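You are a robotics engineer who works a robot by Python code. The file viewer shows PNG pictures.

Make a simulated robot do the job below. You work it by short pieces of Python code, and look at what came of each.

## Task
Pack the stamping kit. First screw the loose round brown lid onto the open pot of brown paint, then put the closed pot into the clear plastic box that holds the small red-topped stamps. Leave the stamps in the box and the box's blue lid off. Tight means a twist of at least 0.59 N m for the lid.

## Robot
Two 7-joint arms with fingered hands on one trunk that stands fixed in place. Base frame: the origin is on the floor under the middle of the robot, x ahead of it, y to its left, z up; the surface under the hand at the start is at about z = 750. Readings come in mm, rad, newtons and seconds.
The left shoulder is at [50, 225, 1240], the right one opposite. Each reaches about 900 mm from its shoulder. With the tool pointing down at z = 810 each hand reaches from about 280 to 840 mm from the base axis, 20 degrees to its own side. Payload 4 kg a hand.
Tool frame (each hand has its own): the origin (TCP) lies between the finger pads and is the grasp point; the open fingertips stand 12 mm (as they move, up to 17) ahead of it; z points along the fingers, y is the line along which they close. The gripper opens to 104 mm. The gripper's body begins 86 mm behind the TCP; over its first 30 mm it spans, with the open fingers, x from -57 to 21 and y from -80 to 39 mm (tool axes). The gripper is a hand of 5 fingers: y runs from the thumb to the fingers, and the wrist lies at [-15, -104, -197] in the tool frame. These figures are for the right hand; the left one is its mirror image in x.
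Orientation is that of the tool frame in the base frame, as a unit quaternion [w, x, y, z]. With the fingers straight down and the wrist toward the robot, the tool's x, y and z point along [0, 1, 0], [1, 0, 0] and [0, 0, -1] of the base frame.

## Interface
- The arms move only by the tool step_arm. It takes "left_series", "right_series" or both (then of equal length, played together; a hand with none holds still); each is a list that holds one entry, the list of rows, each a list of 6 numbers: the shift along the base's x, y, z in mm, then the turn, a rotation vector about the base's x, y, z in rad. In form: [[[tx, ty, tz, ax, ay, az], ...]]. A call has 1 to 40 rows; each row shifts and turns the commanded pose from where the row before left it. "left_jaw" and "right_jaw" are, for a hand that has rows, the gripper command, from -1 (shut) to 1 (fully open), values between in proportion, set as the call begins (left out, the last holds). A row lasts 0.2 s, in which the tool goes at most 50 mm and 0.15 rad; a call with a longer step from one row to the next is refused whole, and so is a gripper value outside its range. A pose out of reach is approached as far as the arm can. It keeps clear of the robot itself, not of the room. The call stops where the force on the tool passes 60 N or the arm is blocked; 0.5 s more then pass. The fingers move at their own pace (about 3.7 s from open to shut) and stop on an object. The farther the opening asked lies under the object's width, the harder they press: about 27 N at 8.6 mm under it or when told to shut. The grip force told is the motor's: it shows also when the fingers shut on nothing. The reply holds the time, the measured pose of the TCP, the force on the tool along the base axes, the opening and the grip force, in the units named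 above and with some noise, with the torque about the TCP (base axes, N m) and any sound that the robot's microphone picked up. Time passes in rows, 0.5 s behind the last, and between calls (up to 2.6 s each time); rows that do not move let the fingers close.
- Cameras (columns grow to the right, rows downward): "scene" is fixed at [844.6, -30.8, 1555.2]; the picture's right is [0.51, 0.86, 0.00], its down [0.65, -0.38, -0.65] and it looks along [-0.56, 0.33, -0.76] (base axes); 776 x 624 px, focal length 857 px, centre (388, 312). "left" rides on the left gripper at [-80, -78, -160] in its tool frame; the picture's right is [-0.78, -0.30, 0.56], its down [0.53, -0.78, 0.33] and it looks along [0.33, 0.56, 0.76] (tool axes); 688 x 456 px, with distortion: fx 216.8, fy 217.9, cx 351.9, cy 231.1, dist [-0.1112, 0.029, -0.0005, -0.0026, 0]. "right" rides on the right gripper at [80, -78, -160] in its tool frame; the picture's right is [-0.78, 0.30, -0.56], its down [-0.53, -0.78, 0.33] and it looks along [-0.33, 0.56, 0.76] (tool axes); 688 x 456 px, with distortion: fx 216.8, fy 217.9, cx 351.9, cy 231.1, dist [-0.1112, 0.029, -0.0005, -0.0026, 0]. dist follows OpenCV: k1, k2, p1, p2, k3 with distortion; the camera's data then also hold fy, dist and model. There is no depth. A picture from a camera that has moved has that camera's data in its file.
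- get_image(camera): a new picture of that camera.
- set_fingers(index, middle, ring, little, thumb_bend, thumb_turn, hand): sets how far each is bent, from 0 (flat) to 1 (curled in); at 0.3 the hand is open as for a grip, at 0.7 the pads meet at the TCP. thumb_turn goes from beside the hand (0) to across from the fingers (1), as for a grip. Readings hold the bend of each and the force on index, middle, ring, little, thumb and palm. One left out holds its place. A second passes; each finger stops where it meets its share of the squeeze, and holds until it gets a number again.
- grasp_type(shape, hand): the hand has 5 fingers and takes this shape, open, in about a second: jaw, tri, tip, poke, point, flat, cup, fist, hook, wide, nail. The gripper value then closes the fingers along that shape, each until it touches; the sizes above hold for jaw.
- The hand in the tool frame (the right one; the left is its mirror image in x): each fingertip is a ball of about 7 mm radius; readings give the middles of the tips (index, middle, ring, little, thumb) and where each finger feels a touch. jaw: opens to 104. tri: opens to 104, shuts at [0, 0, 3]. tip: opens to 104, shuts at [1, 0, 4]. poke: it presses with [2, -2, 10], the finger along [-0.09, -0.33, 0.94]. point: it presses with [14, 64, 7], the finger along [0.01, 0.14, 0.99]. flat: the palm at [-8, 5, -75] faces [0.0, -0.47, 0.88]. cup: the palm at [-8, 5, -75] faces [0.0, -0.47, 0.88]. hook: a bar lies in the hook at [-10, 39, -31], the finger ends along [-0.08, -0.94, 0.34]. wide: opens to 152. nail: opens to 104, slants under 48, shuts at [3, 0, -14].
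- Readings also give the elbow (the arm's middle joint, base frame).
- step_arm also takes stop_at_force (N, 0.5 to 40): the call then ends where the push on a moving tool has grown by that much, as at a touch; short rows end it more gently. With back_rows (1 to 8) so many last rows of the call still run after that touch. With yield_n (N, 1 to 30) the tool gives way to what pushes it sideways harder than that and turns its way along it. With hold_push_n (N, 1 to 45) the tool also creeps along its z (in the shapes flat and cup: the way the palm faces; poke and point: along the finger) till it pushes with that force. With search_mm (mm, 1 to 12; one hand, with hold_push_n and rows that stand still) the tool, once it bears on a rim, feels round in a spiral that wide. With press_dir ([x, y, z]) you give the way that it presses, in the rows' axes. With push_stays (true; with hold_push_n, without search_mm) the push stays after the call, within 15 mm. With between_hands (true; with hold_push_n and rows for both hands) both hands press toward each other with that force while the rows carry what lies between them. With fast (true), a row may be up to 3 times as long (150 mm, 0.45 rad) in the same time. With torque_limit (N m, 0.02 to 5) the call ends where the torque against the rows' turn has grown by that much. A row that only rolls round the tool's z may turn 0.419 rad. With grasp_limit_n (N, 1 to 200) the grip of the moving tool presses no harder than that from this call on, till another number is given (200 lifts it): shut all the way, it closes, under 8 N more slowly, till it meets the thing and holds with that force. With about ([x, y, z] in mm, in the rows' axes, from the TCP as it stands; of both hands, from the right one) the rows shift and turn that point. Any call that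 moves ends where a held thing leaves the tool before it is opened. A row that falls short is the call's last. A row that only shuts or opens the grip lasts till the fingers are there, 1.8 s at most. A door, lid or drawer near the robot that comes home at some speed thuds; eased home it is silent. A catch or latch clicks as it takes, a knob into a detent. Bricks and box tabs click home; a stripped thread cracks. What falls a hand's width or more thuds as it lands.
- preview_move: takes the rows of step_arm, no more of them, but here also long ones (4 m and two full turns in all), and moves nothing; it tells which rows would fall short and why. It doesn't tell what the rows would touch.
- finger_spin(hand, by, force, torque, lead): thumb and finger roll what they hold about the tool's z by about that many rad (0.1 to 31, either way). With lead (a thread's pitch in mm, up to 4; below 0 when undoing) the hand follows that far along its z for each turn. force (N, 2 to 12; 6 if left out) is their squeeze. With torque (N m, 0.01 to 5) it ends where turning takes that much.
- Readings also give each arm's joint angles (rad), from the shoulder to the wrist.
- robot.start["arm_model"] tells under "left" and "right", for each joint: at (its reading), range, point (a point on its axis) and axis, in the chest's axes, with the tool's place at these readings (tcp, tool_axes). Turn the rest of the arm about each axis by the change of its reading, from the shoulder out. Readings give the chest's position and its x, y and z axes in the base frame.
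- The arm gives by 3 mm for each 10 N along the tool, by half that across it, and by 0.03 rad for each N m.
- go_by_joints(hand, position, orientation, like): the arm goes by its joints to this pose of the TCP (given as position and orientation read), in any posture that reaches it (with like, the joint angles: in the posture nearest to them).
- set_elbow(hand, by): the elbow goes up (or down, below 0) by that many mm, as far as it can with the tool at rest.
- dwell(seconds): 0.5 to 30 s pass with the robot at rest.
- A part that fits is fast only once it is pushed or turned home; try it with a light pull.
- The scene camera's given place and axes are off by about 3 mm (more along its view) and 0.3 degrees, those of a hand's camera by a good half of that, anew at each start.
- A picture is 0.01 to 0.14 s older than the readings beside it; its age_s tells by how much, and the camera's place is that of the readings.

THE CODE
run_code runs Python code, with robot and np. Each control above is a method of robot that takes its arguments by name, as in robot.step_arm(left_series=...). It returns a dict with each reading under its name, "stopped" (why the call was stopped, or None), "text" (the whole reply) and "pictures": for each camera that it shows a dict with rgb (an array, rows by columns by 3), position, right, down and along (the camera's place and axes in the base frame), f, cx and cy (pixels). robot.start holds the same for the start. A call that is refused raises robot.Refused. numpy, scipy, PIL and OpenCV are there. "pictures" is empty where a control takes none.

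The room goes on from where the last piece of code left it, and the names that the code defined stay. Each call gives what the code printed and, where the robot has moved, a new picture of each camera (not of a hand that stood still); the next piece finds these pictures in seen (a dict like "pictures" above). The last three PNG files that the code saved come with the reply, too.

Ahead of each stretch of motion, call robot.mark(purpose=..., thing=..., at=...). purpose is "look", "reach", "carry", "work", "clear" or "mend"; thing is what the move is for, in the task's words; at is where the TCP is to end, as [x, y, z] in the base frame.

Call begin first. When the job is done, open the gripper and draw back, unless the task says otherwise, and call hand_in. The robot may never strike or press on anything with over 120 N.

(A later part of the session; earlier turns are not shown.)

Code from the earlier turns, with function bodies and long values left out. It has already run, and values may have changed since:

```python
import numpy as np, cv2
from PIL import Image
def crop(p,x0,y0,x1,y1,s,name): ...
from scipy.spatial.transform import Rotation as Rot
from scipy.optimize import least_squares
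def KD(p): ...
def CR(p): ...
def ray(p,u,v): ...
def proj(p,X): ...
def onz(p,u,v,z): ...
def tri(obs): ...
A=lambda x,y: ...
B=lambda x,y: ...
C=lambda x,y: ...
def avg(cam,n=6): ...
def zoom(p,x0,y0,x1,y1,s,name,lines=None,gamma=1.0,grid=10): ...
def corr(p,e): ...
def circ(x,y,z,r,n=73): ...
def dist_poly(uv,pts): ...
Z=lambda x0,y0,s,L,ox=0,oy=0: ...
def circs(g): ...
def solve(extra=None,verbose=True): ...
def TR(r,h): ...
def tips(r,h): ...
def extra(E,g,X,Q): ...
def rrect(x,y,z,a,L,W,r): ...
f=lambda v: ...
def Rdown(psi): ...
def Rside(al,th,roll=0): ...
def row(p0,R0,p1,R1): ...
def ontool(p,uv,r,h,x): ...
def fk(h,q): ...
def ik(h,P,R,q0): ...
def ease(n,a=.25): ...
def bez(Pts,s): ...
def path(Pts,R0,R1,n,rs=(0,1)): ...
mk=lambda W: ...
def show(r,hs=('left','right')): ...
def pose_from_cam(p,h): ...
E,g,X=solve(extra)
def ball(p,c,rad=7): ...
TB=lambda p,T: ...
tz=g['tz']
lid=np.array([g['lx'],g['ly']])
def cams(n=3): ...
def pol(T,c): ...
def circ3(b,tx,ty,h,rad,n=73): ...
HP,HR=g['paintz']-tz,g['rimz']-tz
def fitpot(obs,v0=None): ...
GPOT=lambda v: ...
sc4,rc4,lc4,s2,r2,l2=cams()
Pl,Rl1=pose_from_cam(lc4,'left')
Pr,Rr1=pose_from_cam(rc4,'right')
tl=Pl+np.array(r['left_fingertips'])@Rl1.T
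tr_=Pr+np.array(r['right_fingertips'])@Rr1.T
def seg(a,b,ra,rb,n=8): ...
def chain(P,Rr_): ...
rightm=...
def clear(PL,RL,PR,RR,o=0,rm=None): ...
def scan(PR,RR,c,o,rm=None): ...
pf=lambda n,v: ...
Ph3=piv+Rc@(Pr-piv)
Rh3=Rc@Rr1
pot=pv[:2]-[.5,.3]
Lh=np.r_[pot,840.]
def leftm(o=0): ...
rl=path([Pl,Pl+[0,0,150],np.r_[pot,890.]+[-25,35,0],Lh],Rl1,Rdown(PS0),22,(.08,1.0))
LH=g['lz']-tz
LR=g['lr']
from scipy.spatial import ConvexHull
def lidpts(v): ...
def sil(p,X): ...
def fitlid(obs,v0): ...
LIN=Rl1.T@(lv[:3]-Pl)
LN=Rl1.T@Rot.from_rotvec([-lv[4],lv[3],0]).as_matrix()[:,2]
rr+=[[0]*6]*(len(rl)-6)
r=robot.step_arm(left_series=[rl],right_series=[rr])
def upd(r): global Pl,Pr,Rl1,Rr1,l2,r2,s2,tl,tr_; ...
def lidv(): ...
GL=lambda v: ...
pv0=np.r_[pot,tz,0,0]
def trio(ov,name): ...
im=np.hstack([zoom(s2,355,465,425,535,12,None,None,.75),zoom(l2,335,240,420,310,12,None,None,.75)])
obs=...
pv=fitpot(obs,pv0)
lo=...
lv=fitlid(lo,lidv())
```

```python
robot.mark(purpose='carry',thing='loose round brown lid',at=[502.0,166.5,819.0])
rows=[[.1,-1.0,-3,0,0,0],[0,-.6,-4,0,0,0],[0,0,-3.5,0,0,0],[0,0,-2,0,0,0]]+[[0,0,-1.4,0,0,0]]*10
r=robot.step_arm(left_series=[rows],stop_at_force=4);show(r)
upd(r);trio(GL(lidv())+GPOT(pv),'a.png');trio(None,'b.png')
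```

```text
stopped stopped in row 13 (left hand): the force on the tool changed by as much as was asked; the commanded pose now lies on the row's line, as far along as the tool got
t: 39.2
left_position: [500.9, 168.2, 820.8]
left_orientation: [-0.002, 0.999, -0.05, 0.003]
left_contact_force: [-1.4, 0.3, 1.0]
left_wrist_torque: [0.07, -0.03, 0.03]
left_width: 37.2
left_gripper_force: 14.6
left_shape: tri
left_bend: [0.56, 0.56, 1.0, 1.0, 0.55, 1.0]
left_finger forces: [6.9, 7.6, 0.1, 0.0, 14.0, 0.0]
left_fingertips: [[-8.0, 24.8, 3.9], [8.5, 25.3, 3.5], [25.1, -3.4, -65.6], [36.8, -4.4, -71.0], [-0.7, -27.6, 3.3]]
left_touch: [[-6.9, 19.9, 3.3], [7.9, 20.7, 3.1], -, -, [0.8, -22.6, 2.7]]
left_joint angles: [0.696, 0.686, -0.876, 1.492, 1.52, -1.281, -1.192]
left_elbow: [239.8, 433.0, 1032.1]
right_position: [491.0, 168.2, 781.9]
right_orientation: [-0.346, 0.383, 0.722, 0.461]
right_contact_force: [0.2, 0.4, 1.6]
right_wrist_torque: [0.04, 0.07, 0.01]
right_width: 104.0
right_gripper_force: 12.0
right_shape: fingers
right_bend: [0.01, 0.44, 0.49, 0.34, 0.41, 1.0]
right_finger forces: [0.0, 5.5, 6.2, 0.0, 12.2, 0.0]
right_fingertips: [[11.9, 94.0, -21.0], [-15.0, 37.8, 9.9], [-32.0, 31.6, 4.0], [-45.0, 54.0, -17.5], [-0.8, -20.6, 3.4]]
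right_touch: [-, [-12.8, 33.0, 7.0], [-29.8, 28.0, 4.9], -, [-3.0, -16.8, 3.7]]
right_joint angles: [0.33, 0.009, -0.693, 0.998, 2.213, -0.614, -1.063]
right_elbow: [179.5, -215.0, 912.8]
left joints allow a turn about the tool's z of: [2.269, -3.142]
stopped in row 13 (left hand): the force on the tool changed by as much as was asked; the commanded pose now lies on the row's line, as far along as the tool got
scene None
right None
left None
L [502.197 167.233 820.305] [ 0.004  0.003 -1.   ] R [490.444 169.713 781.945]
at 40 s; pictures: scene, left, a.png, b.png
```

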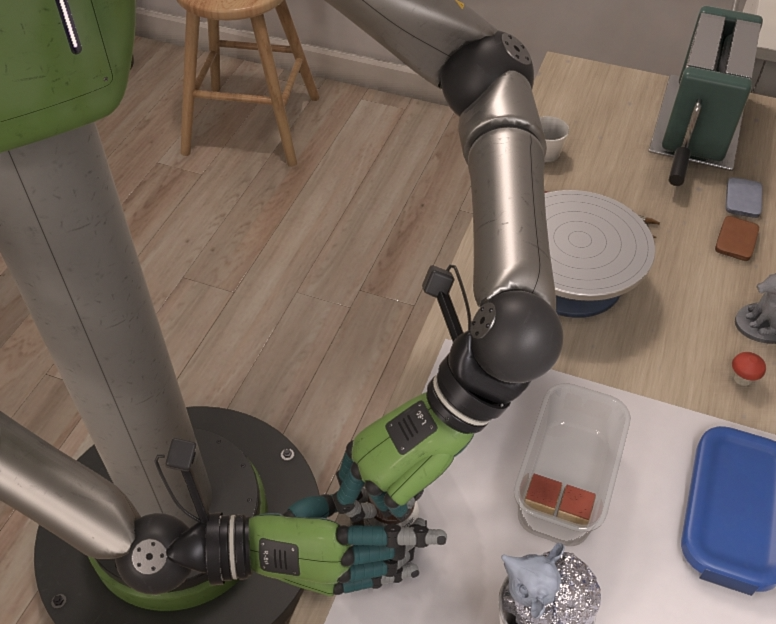

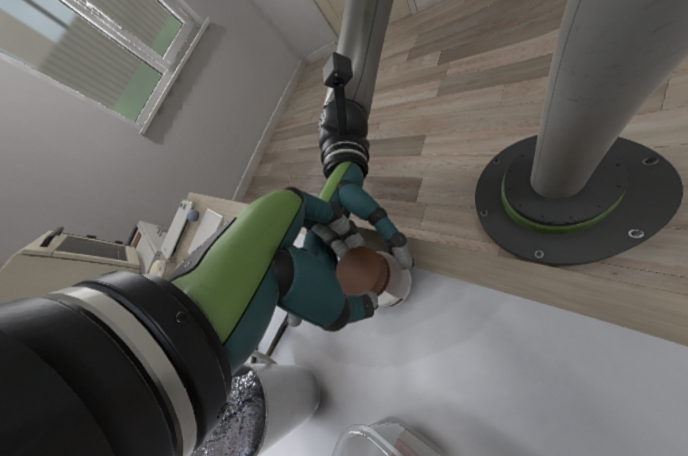

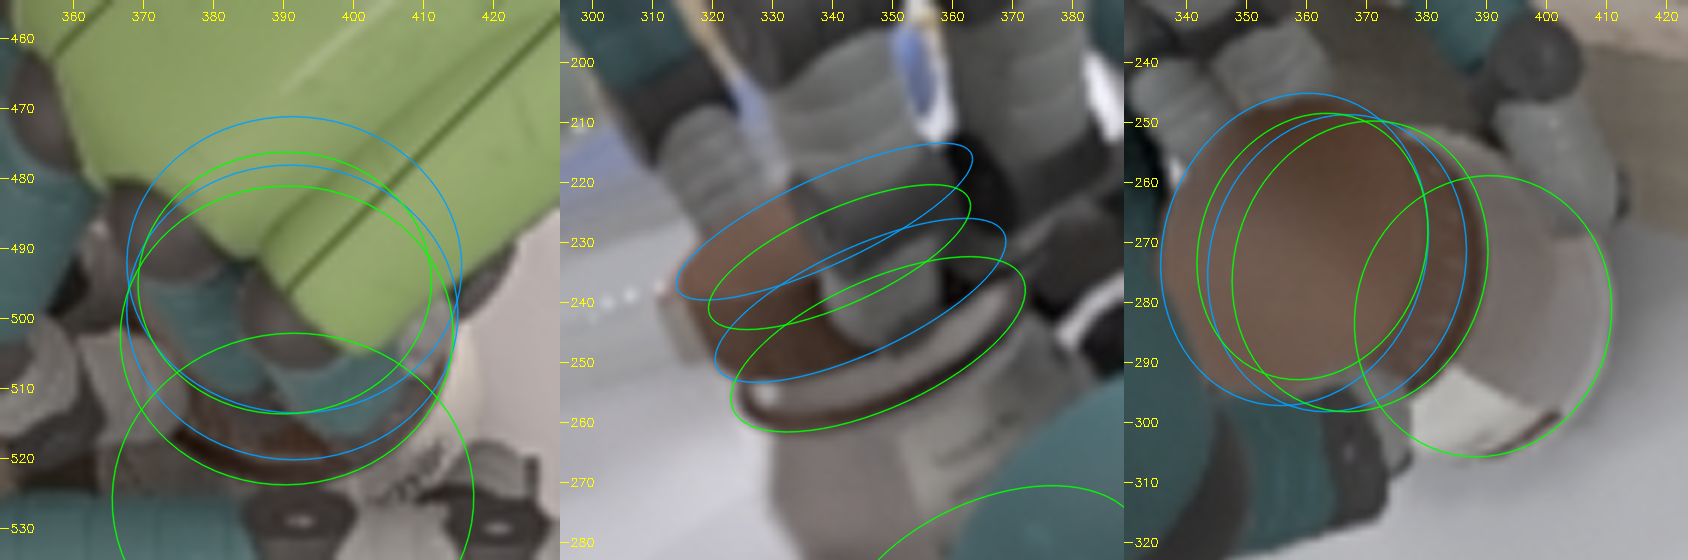

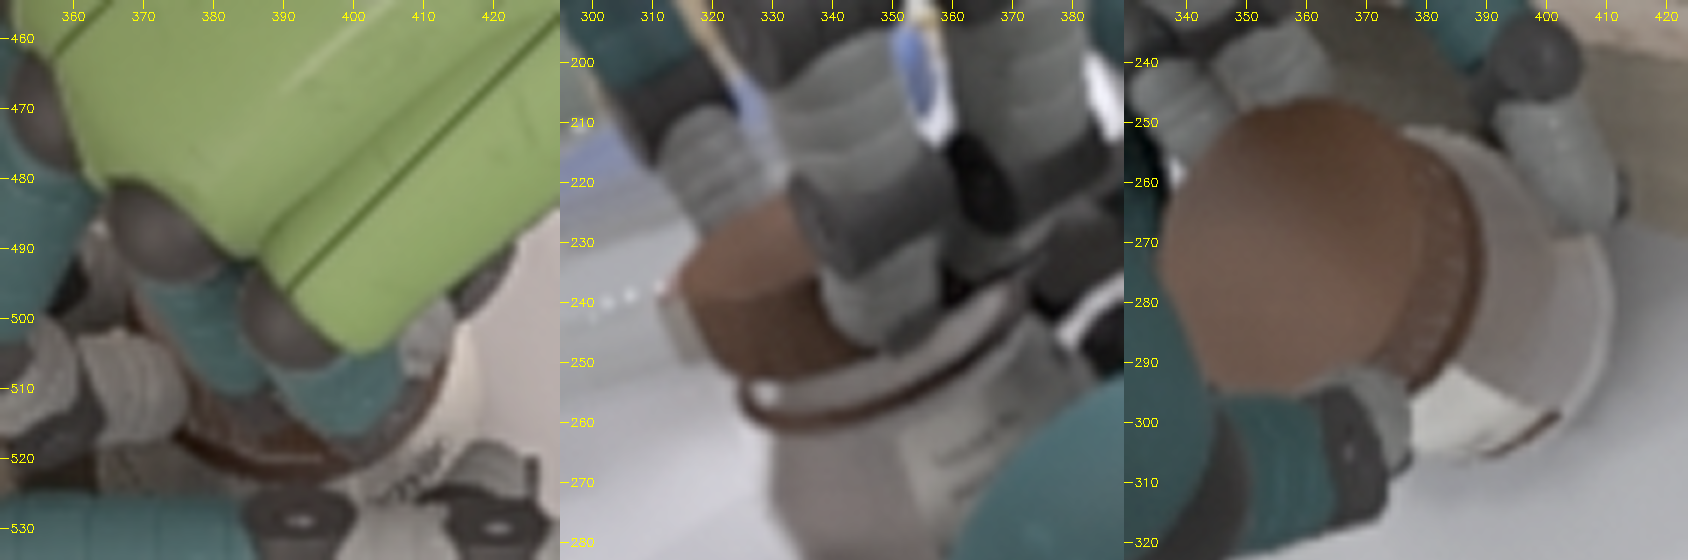

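```python
LC=np.array([0.3,-1.9,0])
def psi_of(r):
    P,R=TR(r,'left');a=np.degrees(np.arctan2(R[1,1],R[0,1]));return a-360 if a>90 else a
def brief(r):
    print('stop:',r['stopped'],'| t',r['t'],'psi',round(psi_of(r),1))
    for h in('left','right'):
        print(' ',h,r[h+'_position'],'F',r.get(h+'_mean force',r[h+'_contact_force']),'T',r[h+'_wrist_torque'],'w',r[h+'_width'],'ff',r[h+'_finger forces'],'tips',np.array(r[h+'_fingertips'])[[0,1,4] if h=='left' else [1,2,4]].tolist())
def turn_rows(deg,step=.148):
    a=np.radians(deg);n=int(np.ceil(abs(a)/step));return [[0,0,0,0,0,float(a/n)]]*n
ab=lambda r:(Rdown(psi_of(r))@LC).tolist()
robot.mark(purpose='work',thing='brown lid on the pot',at=[502.0,168.0,819.0])
r=robot.step_arm(left_series=[turn_rows(-75)],about=ab(r),hold_push_n=5,torque_limit=0.3);brief(r)
upd(r);trio(None,'b.png')
```

```text
stop: None | t 42.2 psi -170.8
  left [500.6, 170.3, 818.7] F [2.7, -1.5, 4.0] T [-0.02, -0.1, 0.05] w 37.0 ff [5.6, 7.1, 0.0, 0.0, 14.5, 0.0] tips [[-8.0, 23.9, 4.3], [8.5, 25.3, 3.5], [-0.7, -27.6, 3.3]]
  right [491.0, 168.7, 781.6] F [-0.6, 0.5, 4.0] T [0.04, 0.05, -0.08] w 104.1 ff [0.0, 5.2, 6.0, 0.0, 12.3, 0.1] tips [[-14.4, 37.0, 9.0], [-32.0, 31.6, 4.0], [-0.9, -22.0, 5.3]]
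scene None
right None
left None
L [499.798 168.314 819.341] [ 0.006 -0.005 -1.   ] R [490.913 168.472 782.106]
at 43 s; pictures: scene, left, b.png
```

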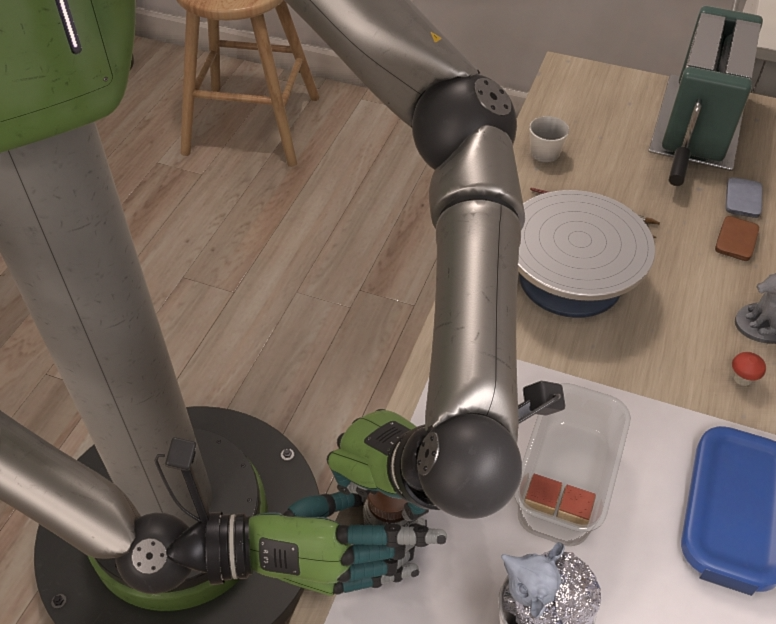

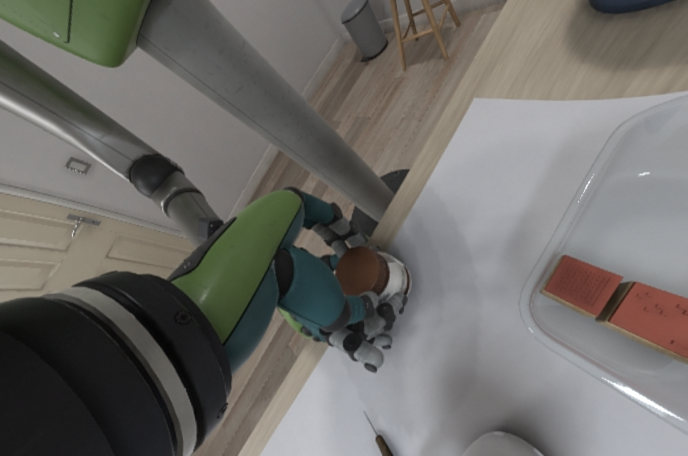

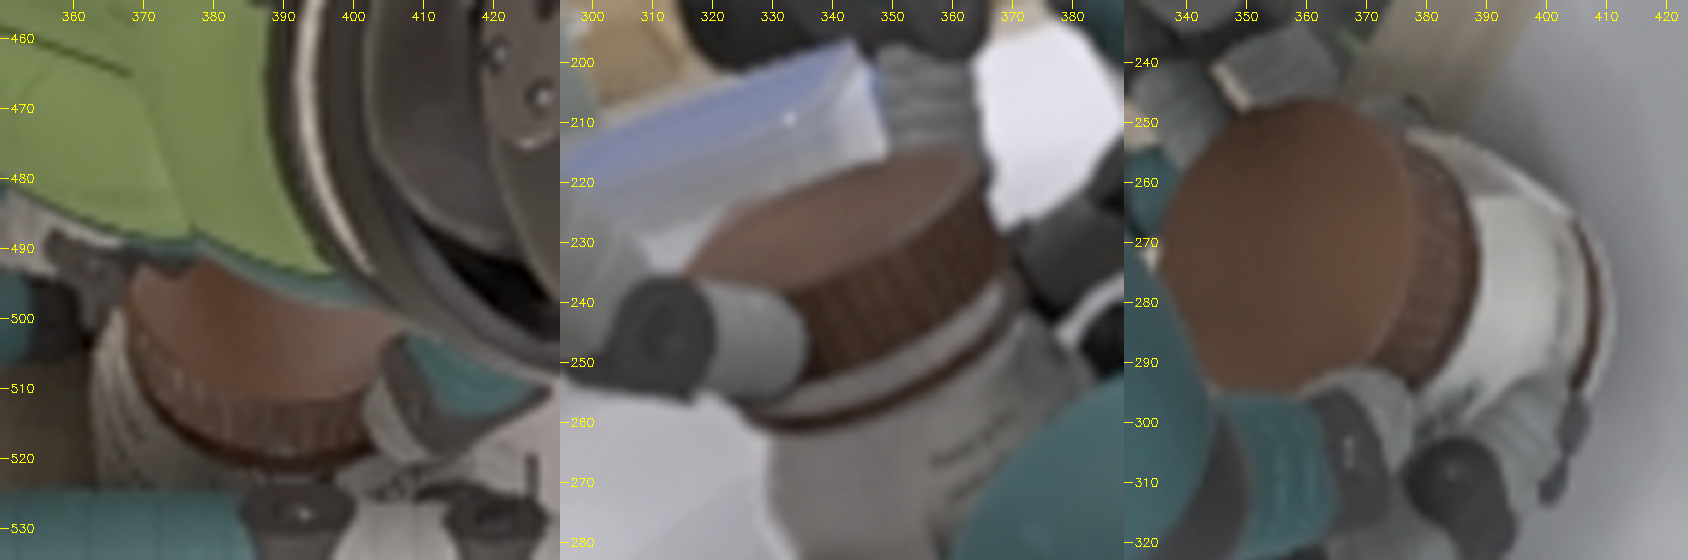

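```python
def back(r,zt,psi=-97,c=None):
    P,R=TR(r,'left');rows=np.array(turn_rows(psi-psi_of(r)))
    rows[:,2]=zt/len(rows)
    if c is not None: rows[:,:2]=np.array(c)/len(rows)
    return robot.step_arm(left_series=[[[0]*6]*2+rows.tolist()],left_jaw=0.0,about=ab(r))
robot.mark(purpose='work',thing='brown lid on the pot',at=[502.0,167.0,819.0])
r=back(r,0.8,c=[.5,-.3]);brief(r)
upd(r);trio(None,'b.png')
```

```text
stop: None | t 46.9 psi -97.1
  left [501.7, 168.2, 817.6] F [-0.6, -0.2, -0.7] T [-0.02, -0.01, -0.01] w 52.4 ff [0.0, 0.1, 0.0, 0.0, 0.0, 0.0] tips [[-7.8, 32.8, 3.6], [9.5, 32.8, 3.4], [0.1, -34.3, 3.2]]
  right [491.3, 168.5, 781.5] F [-0.5, 1.2, 2.9] T [0.05, 0.05, -0.03] w 104.1 ff [0.0, 5.5, 6.2, 0.0, 11.9, 0.0] tips [[-14.4, 37.0, 9.0], [-32.0, 31.6, 4.0], [-0.9, -22.0, 5.3]]
scene None
right None
left None
L [501.503 165.865 817.138] [ 0.001 -0.001 -1.   ] R [491.212 168.39  782.013]
at 48 s; pictures: scene, left, b.png
```

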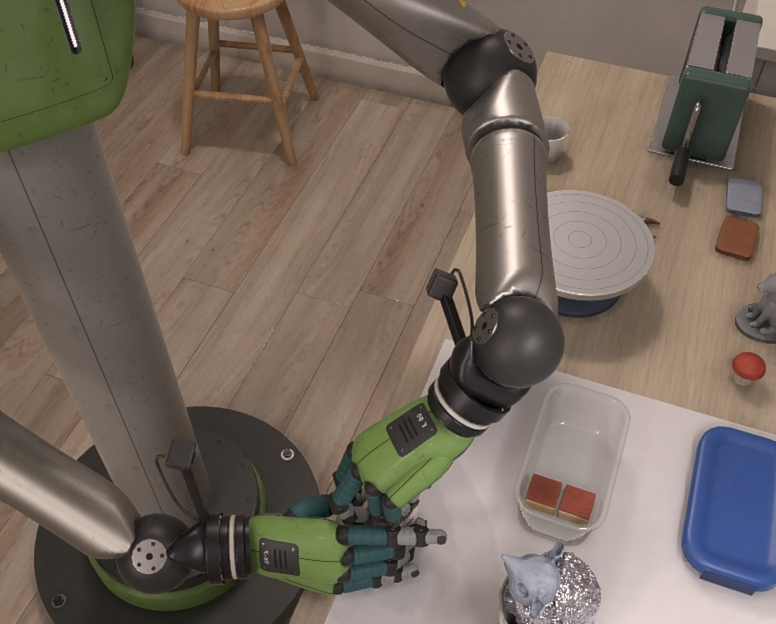

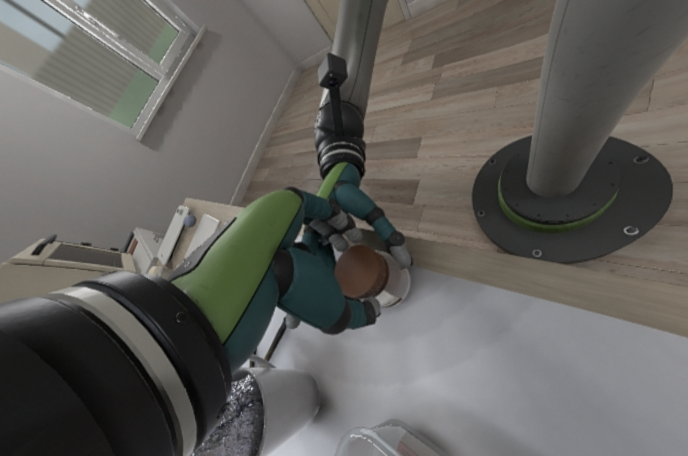

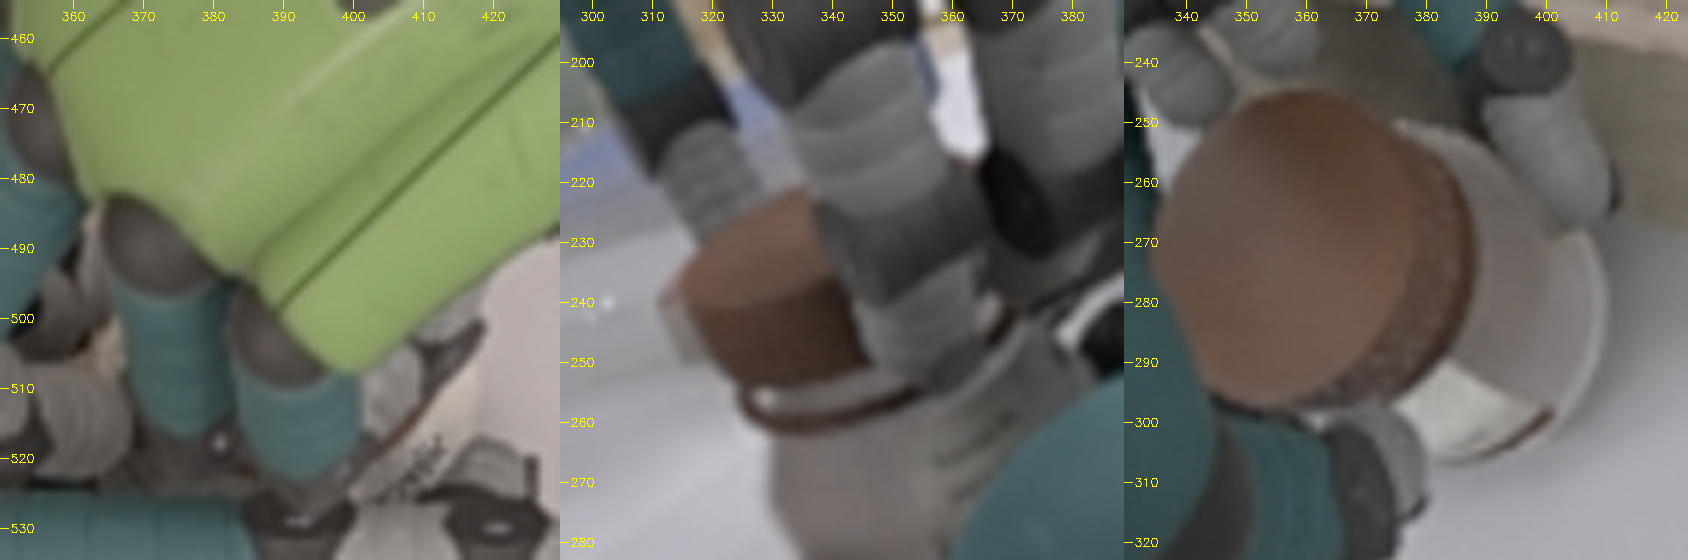

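```python
def stroke(r,dz=0,end=-171,tl_=0.3,push=5,**k):
    r=robot.step_arm(left_series=[[[0,0,dz,0,0,0],[0]*6] if dz else [[0]*6]],left_jaw=-1,**k);brief(r)
    assert r['left_width']>30
    r=robot.step_arm(left_series=[turn_rows(end-psi_of(r))],about=ab(r),hold_push_n=push,torque_limit=tl_);brief(r)
    return r
robot.mark(purpose='work',thing='brown lid on the pot',at=[501.0,168.0,818.0])
r=stroke(r,dz=0.8)
if not r['stopped']:
    r=back(r,1.6);brief(r)
    r=stroke(r)
upd(r);trio(None,'b.png')
```

```text
stop: None | t 49.4 psi -97.3
  left [501.4, 168.2, 817.9] F [0.6, -0.7, -0.1] T [0.0, 0.0, -0.04] w 36.3 ff [6.6, 6.8, 0.0, 0.0, 13.4, 0.0] tips [[-8.3, 25.9, 4.3], [8.1, 25.3, 4.1], [-0.5, -28.6, 2.6]]
  right [491.2, 168.5, 781.5] F [-0.9, 0.4, 3.3] T [0.04, 0.05, -0.01] w 104.1 ff [0.0, 5.2, 6.1, 0.0, 12.2, 0.1] tips [[-14.4, 37.0, 9.0], [-32.0, 31.6, 4.0], [-0.9, -22.0, 5.3]]
stop: None | t 51.7 psi -170.9
  left [501.0, 168.2, 815.7] F [1.8, -1.7, 3.6] T [0.0, -0.06, 0.04] w 38.0 ff [7.4, 6.7, 0.0, 0.0, 14.6, 0.0] tips [[-8.3, 25.9, 4.3], [9.2, 24.7, 3.3], [0.2, -28.7, 3.1]]
  right [491.1, 168.5, 781.5] F [0.6, 0.8, 3.0] T [-0.04, 0.08, -0.04] w 104.1 ff [0.0, 5.6, 6.3, 0.0, 12.0, 0.0] tips [[-14.4, 37.0, 9.0], [-32.0, 31.6, 4.0], [-0.8, -20.4, 4.9]]
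stop: None | t 55.6 psi -96.9
  left [500.5, 168.6, 815.7] F [0.9, -0.5, 0.6] T [-0.02, 0.01, 0.0] w 51.2 ff [0.1, 0.0, 0.1, 0.0, 0.0, 0.0] tips [[-8.5, 32.6, 3.9], [9.2, 32.8, 5.2], [-0.2, -33.9, 3.3]]
  right [491.4, 168.2, 781.5] F [-0.4, 1.0, 3.5] T [-0.04, 0.03, 0.0] w 104.1 ff [0.0, 5.5, 6.2, 0.0, 12.0, 0.0] tips [[-14.4, 37.0, 9.0], [-32.0, 31.6, 4.0], [-0.8, -20.4, 4.9]]
stop: None | t 57.0 psi -97.0
  left [501.9, 166.2, 815.3] F [-0.06, -0.12, 0.06] T [-0.04, -0.02, 0.01] w 39.6 ff [4.8, 5.3, 0.0, 0.0, 9.6, 0.0] tips [[-9.1, 26.1, 3.9], [9.4, 26.4, 4.1], [0.3, -28.5, 3.0]]
  right [491.4, 168.2, 781.6] F [-0.02, 0.1, 3.06] T [0.01, 0.06, 0.03] w 104.1 ff [0.0, 5.5, 6.2, 0.0, 12.0, 0.0] tips [[-14.4, 37.0, 9.0], [-32.0, 31.6, 4.0], [-0.6, -21.7, 5.3]]
stop: None | t 59.3 psi -171.2
  left [501.3, 168.5, 814.3] F [1.1, 0.4, 5.2] T [0.06, 0.01, 0.03] w 36.8 ff [5.4, 6.5, 0.1, 0.0, 13.8, 0.0] tips [[-9.0, 25.0, 4.4], [10.3, 24.9, 3.9], [0.3, -28.5, 3.0]]
  right [491.1, 168.4, 781.4] F [-1.1, -0.1, 3.1] T [0.0, 0.08, -0.06] w 104.1 ff [0.0, 5.3, 6.1, 0.1, 12.4, 0.0] tips [[-14.4, 37.0, 9.0], [-32.0, 31.6, 4.0], [-0.6, -21.7, 5.3]]
scene None
right None
left None
L [499.762 167.919 813.963] [ 0.005 -0.007 -1.   ] R [491.045 168.084 781.899]
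at 60 s; pictures: scene, left, b.png
```

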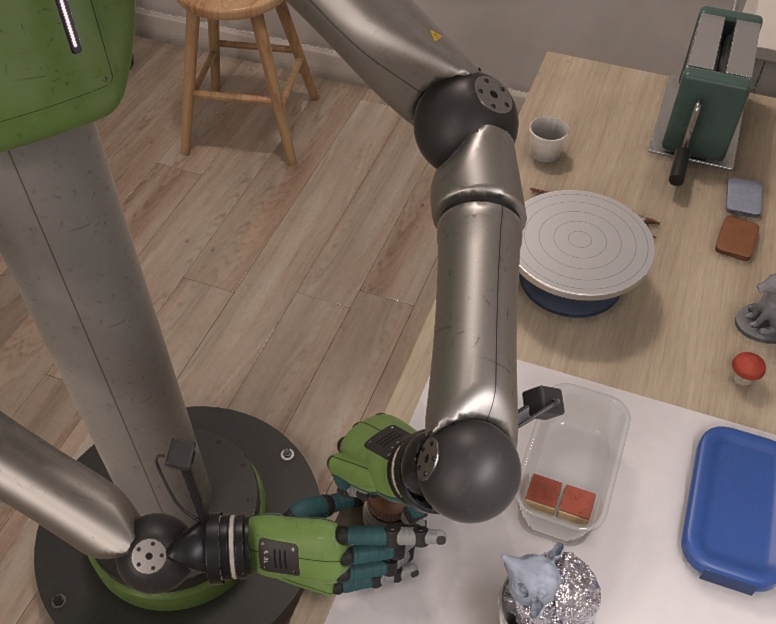

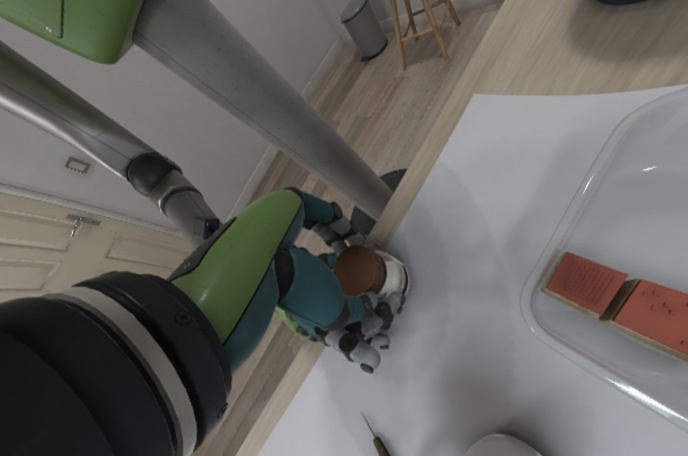

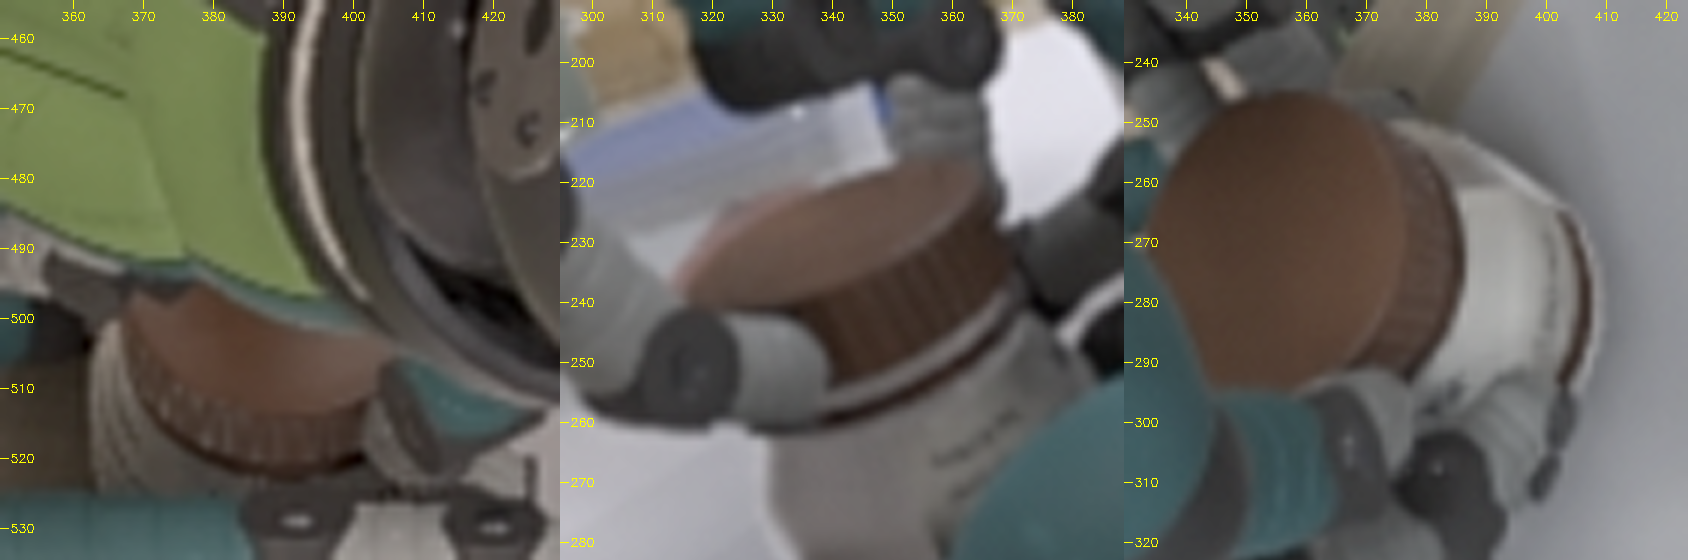

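```python
robot.mark(purpose='work',thing='brown lid on the pot',at=[501.0,168.0,816.0])
r=back(r,4.2);brief(r)
r=stroke(r,grasp_limit_n=200)
upd(r);trio(None,'b.png')
```

```text
stop: None | t 64.0 psi -97.0
  left [501.3, 167.8, 816.0] F [0.3, -0.1, 0.9] T [0.01, -0.01, 0.01] w 51.6 ff [0.0, 0.0, 0.1, 0.0, 0.1, 0.1] tips [[-9.3, 32.9, 4.2], [8.6, 32.8, 4.4], [-0.7, -34.2, 3.1]]
  right [491.3, 168.3, 781.6] F [-0.1, 1.4, 2.0] T [0.0, 0.08, -0.01] w 104.1 ff [0.1, 5.5, 6.2, 0.1, 12.2, 0.1] tips [[-14.4, 37.0, 9.0], [-32.0, 31.6, 4.0], [-1.0, -21.0, 5.1]]
stop: None | t 65.5 psi -97.0
  left [501.2, 168.1, 815.7] F [0.12, -0.26, -0.14] T [0.0, 0.03, -0.01] w 35.1 ff [9.1, 10.6, 0.1, 0.0, 18.4, 0.1] tips [[-8.7, 24.9, 3.8], [8.9, 26.0, 4.1], [0.8, -27.0, 2.9]]
  right [491.3, 168.3, 781.6] F [-0.4, 0.34, 3.11] T [-0.02, -0.01, 0.01] w 104.1 ff [0.0, 5.4, 6.2, 0.0, 12.0, 0.0] tips [[-14.4, 37.0, 9.0], [-32.0, 31.6, 4.0], [-1.3, -22.0, 4.9]]
stop: stopped in row 7 (left hand): the torque grew by the amount asked; the commanded pose is now the measured one | t 67.5 psi -140.8
  left [502.4, 167.9, 815.3] F [0.7, -0.5, -0.7] T [0.0, -0.02, 0.3] w 31.8 ff [13.0, 16.0, 0.1, 0.0, 27.7, 0.0] tips [[-8.7, 24.9, 3.8], [9.0, 24.6, 4.1], [-5.5, -27.3, 2.6]]
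  right [491.3, 168.5, 781.7] F [-1.5, 2.1, 2.4] T [-0.01, 0.03, -0.27] w 104.8 ff [0.1, 4.9, 6.4, 0.0, 12.8, 0.1] tips [[-14.2, 36.0, 8.9], [-31.4, 30.7, 2.5], [0.1, -22.2, 4.9]]
scene None
right None
left None
L [500.888 166.043 814.553] [ 0.003 -0.007 -1.   ] R [489.907 170.362 782.098]
at 68 s; pictures: scene, left, b.png
```

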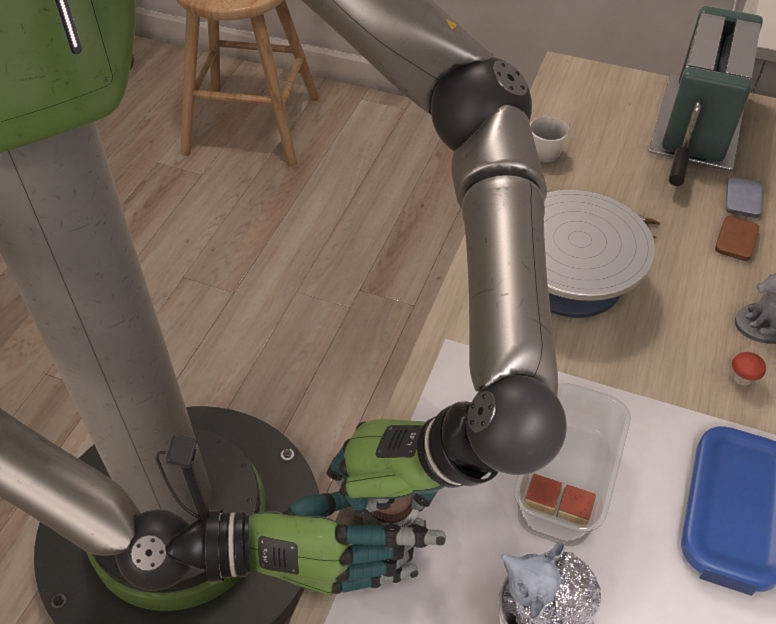

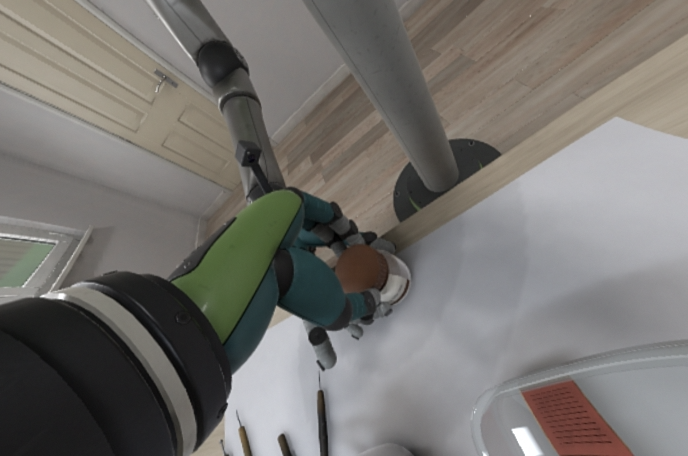

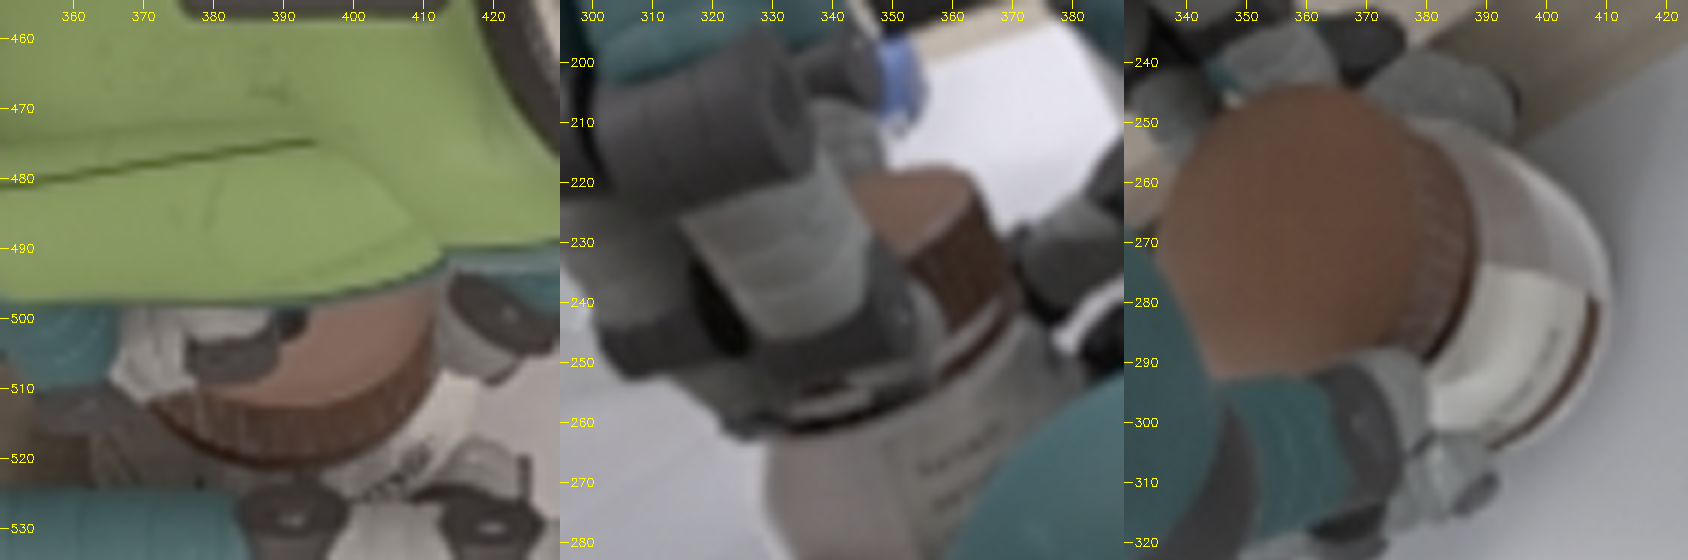

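```python
robot.mark(purpose='work',thing='brown lid on the pot',at=[501.0,168.0,815.0])
r=robot.step_arm(left_series=[turn_rows(-173-psi_of(r),.05)],about=ab(r),hold_push_n=12,torque_limit=0.45);brief(r);print(r['text'])
upd(r);trio(None,'b.png')
```

```text
stop: None | t 71.1 psi -172.9
  left [501.8, 165.1, 813.9] F [-0.3, -7.1, 13.2] T [-0.12, 0.13, 0.33] w 32.1 ff [11.7, 20.9, 0.1, 0.1, 30.1, 0.0] tips [[-9.5, 23.5, 3.6], [9.8, 24.8, 4.0], [1.5, -27.2, 3.0]]
  right [488.0, 176.3, 782.5] F [-1.6, 11.1, -0.5] T [0.09, -0.03, -0.19] w 106.3 ff [0.1, 2.6, 4.3, 0.0, 11.7, 0.0] tips [[-14.0, 29.5, 9.1], [-32.4, 27.5, 3.1], [-2.7, -17.6, 3.9]]
t: 71.1
left_position: [501.8, 165.1, 813.9]
left_orientation: [0.006, 0.749, -0.662, 0.006]
left_contact_force: [-0.3, -7.1, 13.2]
left_wrist_torque: [-0.12, 0.13, 0.33]
left_width: 32.1
left_gripper_force: 27.2
left_shape: tri
left_bend: [0.57, 0.56, 1.0, 1.0, 0.58, 1.0]
left_finger forces: [11.7, 20.9, 0.1, 0.1, 30.1, 0.0]
left_fingertips: [[-9.5, 23.5, 3.6], [9.8, 24.8, 4.0], [25.6, -5.1, -66.9], [37.0, -5.9, -71.0], [1.5, -27.2, 3.0]]
left_touch: [[-7.0, 20.1, 3.6], [8.8, 22.0, 4.5], -, -, [1.7, -21.9, 2.5]]
left_joint angles: [1.004, 0.393, -1.21, 1.073, 1.513, -1.89, -2.36]
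left_elbow: [333.7, 341.4, 1069.5]
right_position: [488.0, 176.3, 782.5]
right_orientation: [-0.343, 0.384, 0.72, 0.464]
right_contact_force: [-1.6, 11.1, -0.5]
right_wrist_torque: [0.09, -0.03, -0.19]
right_width: 106.3
right_gripper_force: 9.7
right_shape: fingers
right_bend: [0.0, 0.51, 0.52, 0.34, 0.66, 1.0]
right_finger forces: [0.1, 2.6, 4.3, 0.0, 11.7, 0.0]
right_fingertips: [[11.8, 97.6, -27.7], [-14.0, 29.5, 9.1], [-32.4, 27.5, 3.1], [-45.6, 53.4, -17.3], [-2.7, -17.6, 3.9]]
right_touch: [-, [-14.1, 27.8, -0.8], [-29.3, 23.2, 1.2], -, [-4.5, -15.4, -0.4]]
right_joint angles: [0.319, -0.002, -0.688, 1.002, 2.213, -0.607, -1.077]
right_elbow: [172.7, -209.3, 913.4]
left joints allow a turn about the tool's z of: [0.873, -4.538]
chest position: [-1.0, -0.5, 1240.2]
chest axes: [[1.0, 0.0001, 0.0006], [-0.0001, 1.0, -0.0001], [-0.0006, 0.0001, 1.0]]
scene None
right None
left None
L [501.281 163.989 813.813] [-0.001 -0.013 -1.   ] R [487.317 175.781 784.526]
at 72 s; pictures: scene, right, left, b.png
```

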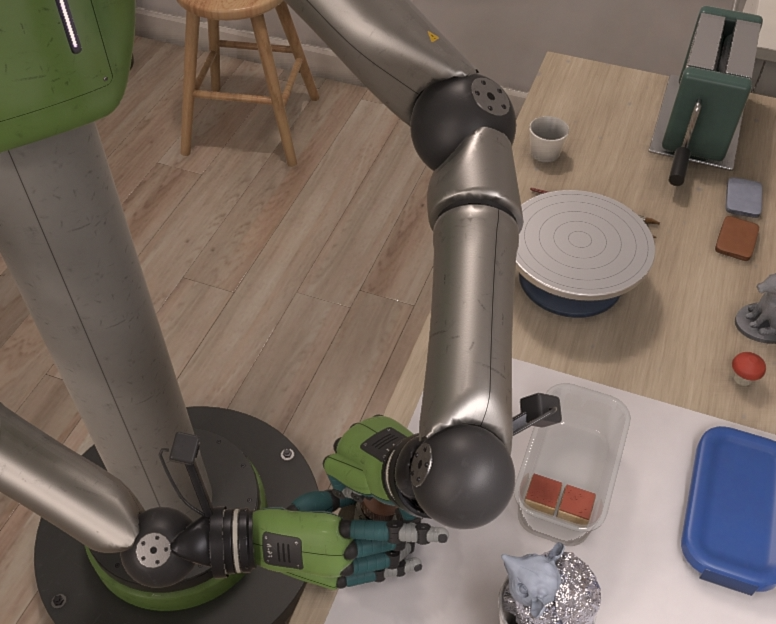

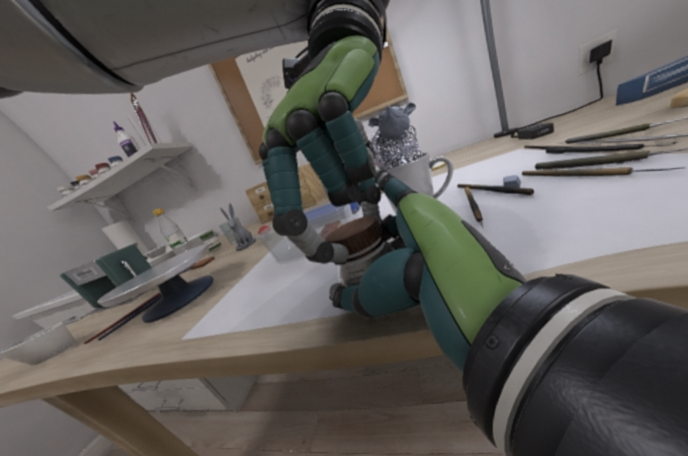

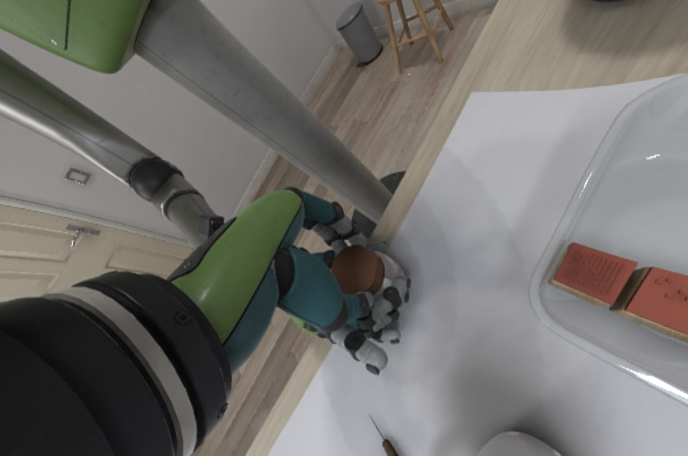

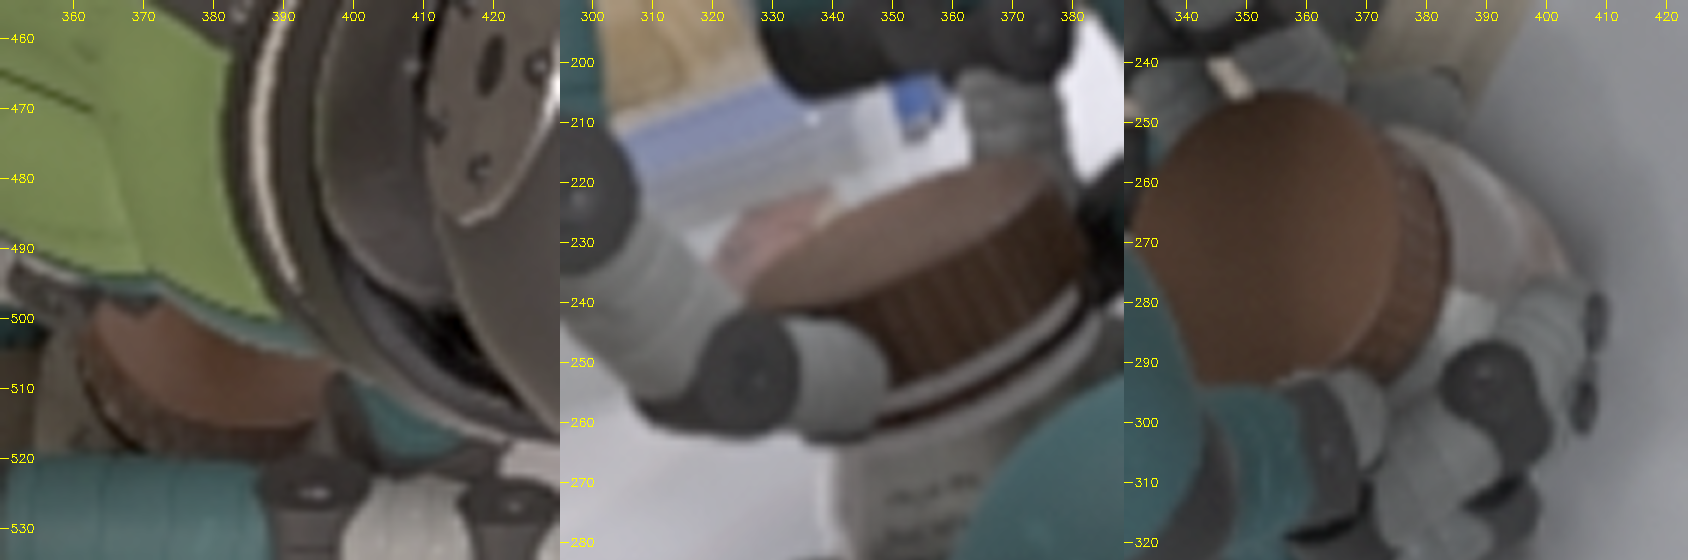

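```python
def mir(d): return {k:v*np.array([-1,1,1,1]) for k,v in d.items()}
pot=np.array([502.3,168.6]);ZL=814.5
AS=list(range(-60,-216,-10));print('     ',' '.join(f'{a:5d}' for a in AS))
GT=np.array([0,-1.5,2.8])
for th,H in [(25,29),(28,27),(32,25)]:
    R=Rside(102,th,0);P=np.r_[pot,tz+H]-R@GT;rm=mir(leftm(3))
    pf(f'{th}',scan(P,R,pot,0,rm));pf('open',scan(P,R,pot,0,mir(leftm(12))))
    print({k:round(float(((P+v[:,:3]@R.T)[:,2]-v[:,3]).min()-tz),1) for k,v in rm.items()},(P+R@[-57,17,-75])[2]-tz)
Rt=Rside(102,28,0);Pt=np.r_[pot,tz+28]-Rt@GT
Pw=Pt-45*Rt[:,2]+[0,0,6]
Pc=np.array([491.0,168.3,781.0])
rr=path([Pc,Pc-25*Rh3[:,2]+[0,0,4],Pw],Rh3,Rt,11,(.15,1))
rl=np.array(turn_rows(-100-psi_of(r),.13));print(len(rl));rl=[[0,0,3.3,0,0,0]]+rl.tolist()
ro=dict(rightm);ro['middle']=chain([(-12,52,6),(-12,57,-12),(-11,59,-39),(-9,33,-77)],[6.3,7,8.5,10]);ro['thumb']=chain([(0,-34,4),(2,-41,-19),(5,-44,-55),(10,-27,-102)],[7.5,9,12.5,15])
ro['ring']=chain([(-31,52,1),(-30,55,-40),(-28,27,-75)],[6.3,8.5,9]);ro['little']=chain([(-45.6,53.4,-17.3),(-45,41,-48),(-46,17,-73)],[5.5,7,10])
P,R=Pc.copy(),Rh3.copy();a=psi_of(r)
for w,wl in zip(rr,rl):
    P=P+w[:3];R=Rot.from_rotvec(w[3:]).as_matrix()@R;a+=np.degrees(wl[5])
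    Wp=np.vstack([np.c_[P+v[:,:3]@R.T,v[:,3]] for k,v in ro.items() if k not in('wrist','cam')])
    print(P.round(),round(a),clear(np.r_[pot,ZL],Rdown(a),P,R,0,ro),'table',(Wp[:,2]-Wp[:,3]-tz).min().round(1),'pot',(np.linalg.norm(Wp[:,:2]-pot,axis=1)-Wp[:,3]-26).min().round(1))
print(robot.preview_move(left_series=[rl+[[0]*6]],right_series=[rr+[row(Pw,Rt,Pt,Rt)]])['text'])
```

```text
-60   -70   -80   -90  -100  -110  -120  -130  -140  -150  -160  -170  -180  -190  -200  -210
25        8    12    16    12    10     8     8     8     7     7     5     4     3     2     3     5
open     10    14    19    18    15    14    13    11    10    10     9     8     8     8     9    11
{'index': 30.3, 'middle': 14.7, 'ring': 13.3, 'little': 4.1, 'thumb': 21.9, 'wrist': 36.4, 'cam': 105.6} 10.220156902337408
28        7    11    16    12    10     9     8     7     6     7     7     5     4     3     4     6
open      9    13    18    18    15    13    11    10     9    10    11     9     8     8     9    11
{'index': 28.1, 'middle': 12.9, 'ring': 13.9, 'little': 5.4, 'thumb': 19.9, 'wrist': 40.8, 'cam': 111.4} 13.196874791783443
32        5     9    15    12    10     8     7     6     5     6     8     6     4     3     4     6
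open      7    10    16    16    12    10     8     8     8     8    11    10     9     8     9     9
{'index': 25.7, 'middle': 11.1, 'ring': 15.4, 'little': 7.9, 'thumb': 17.8, 'wrist': 47.0, 'cam': 119.3} 17.888977276427113
10
[491. 167. 782.] -173 (7.1, 'thumb', 'index') table 6.0 pot 8.5
[492. 163. 784.] -166 (8.4, 'thumb', 'middle') table 8.2 pot 8.6
[493. 158. 787.] -158 (10.8, 'thumb', 'middle') table 12.2 pot 9.5
[495. 153. 790.] -151 (16.2, 'thumb', 'middle') table 14.4 pot 10.6
[497. 148. 793.] -144 (21.4, 'index', 'thumb') table 14.7 pot 11.7
[500. 144. 796.] -136 (18.1, 'index', 'thumb') table 15.2 pot 12.8
[503. 139. 800.] -129 (15.1, 'index', 'thumb') table 15.9 pot 13.9
[506. 135. 803.] -122 (12.8, 'index', 'thumb') table 16.7 pot 14.9
[509. 131. 806.] -115 (10.8, 'index', 'thumb') table 17.7 pot 15.9
[512. 129. 809.] -107 (9.1, 'index', 'thumb') table 18.5 pot 16.7
[513. 128. 810.] -100 (8.3, 'index', 'thumb') table 18.8 pot 17.0
every row is in reach
left fingertips at the last pose, as now bent (base frame): [[487.0, 147.0, 807.0], [508.0, 142.0, 807.0], [526.0, 169.0, 877.0], [538.0, 168.0, 882.0], [507.0, 195.0, 808.0]]
right fingertips at the last pose, as now bent (base frame): [[604.0, 171.0, 807.0], [531.0, 175.0, 767.0], [533.0, 162.0, 754.0], [564.0, 144.0, 752.0], [486.0, 167.0, 780.0]]
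at 75 s; pictures: scene
```

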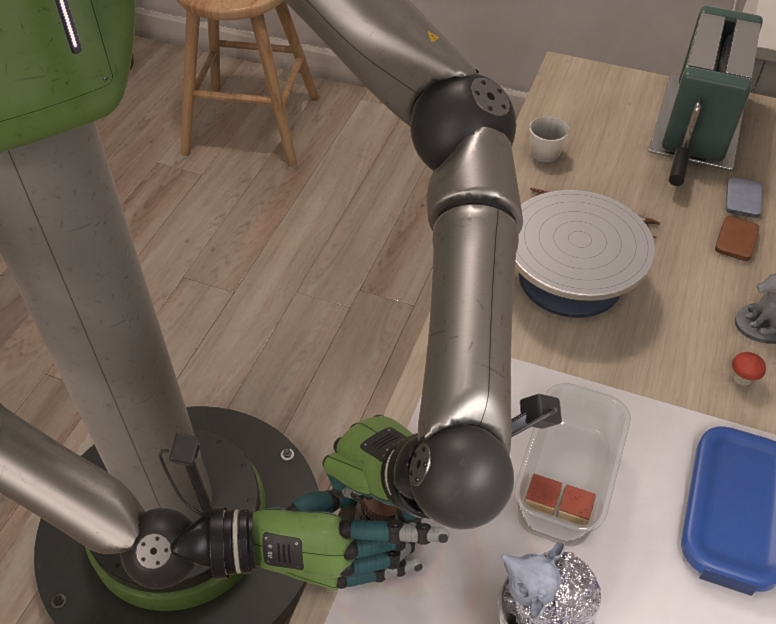

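```python
robot.mark(purpose='mend',thing='pot of brown paint',at=Pt.tolist())
r=robot.set_fingers(middle=0.35,ring=0.35,thumb_bend=0.48,hand='right');brief(r)
upd(r);trio(GPOT(np.r_[pot,tz,0,0]),'b.png')
```

```text
stop: None | t 75.9 psi -173.8
  left [500.8, 166.0, 814.2] F [-0.85, -4.99, 13.5] T [-0.08, 0.04, 0.0] w 31.7 ff [15.1, 17.0, 0.0, 0.0, 29.5, 0.1] tips [[-9.5, 23.5, 3.6], [10.3, 23.6, 4.6], [-1.1, -27.4, 3.1]]
  right [490.2, 169.0, 781.0] F [0.18, 2.3, 1.01] T [-0.01, 0.01, 0.0] w 131.2 ff [0.0, 0.0, 0.0, 0.0, 0.8, 0.0] tips [[-13.3, 51.2, 6.5], [-29.8, 51.6, 0.1], [-5.9, -43.4, 2.3]]
scene None
right None
left None
L [500.614 165.37  813.949] [ 0.003 -0.011 -1.   ] R [489.829 168.075 783.197]
at 77 s; pictures: scene, right, b.png
```

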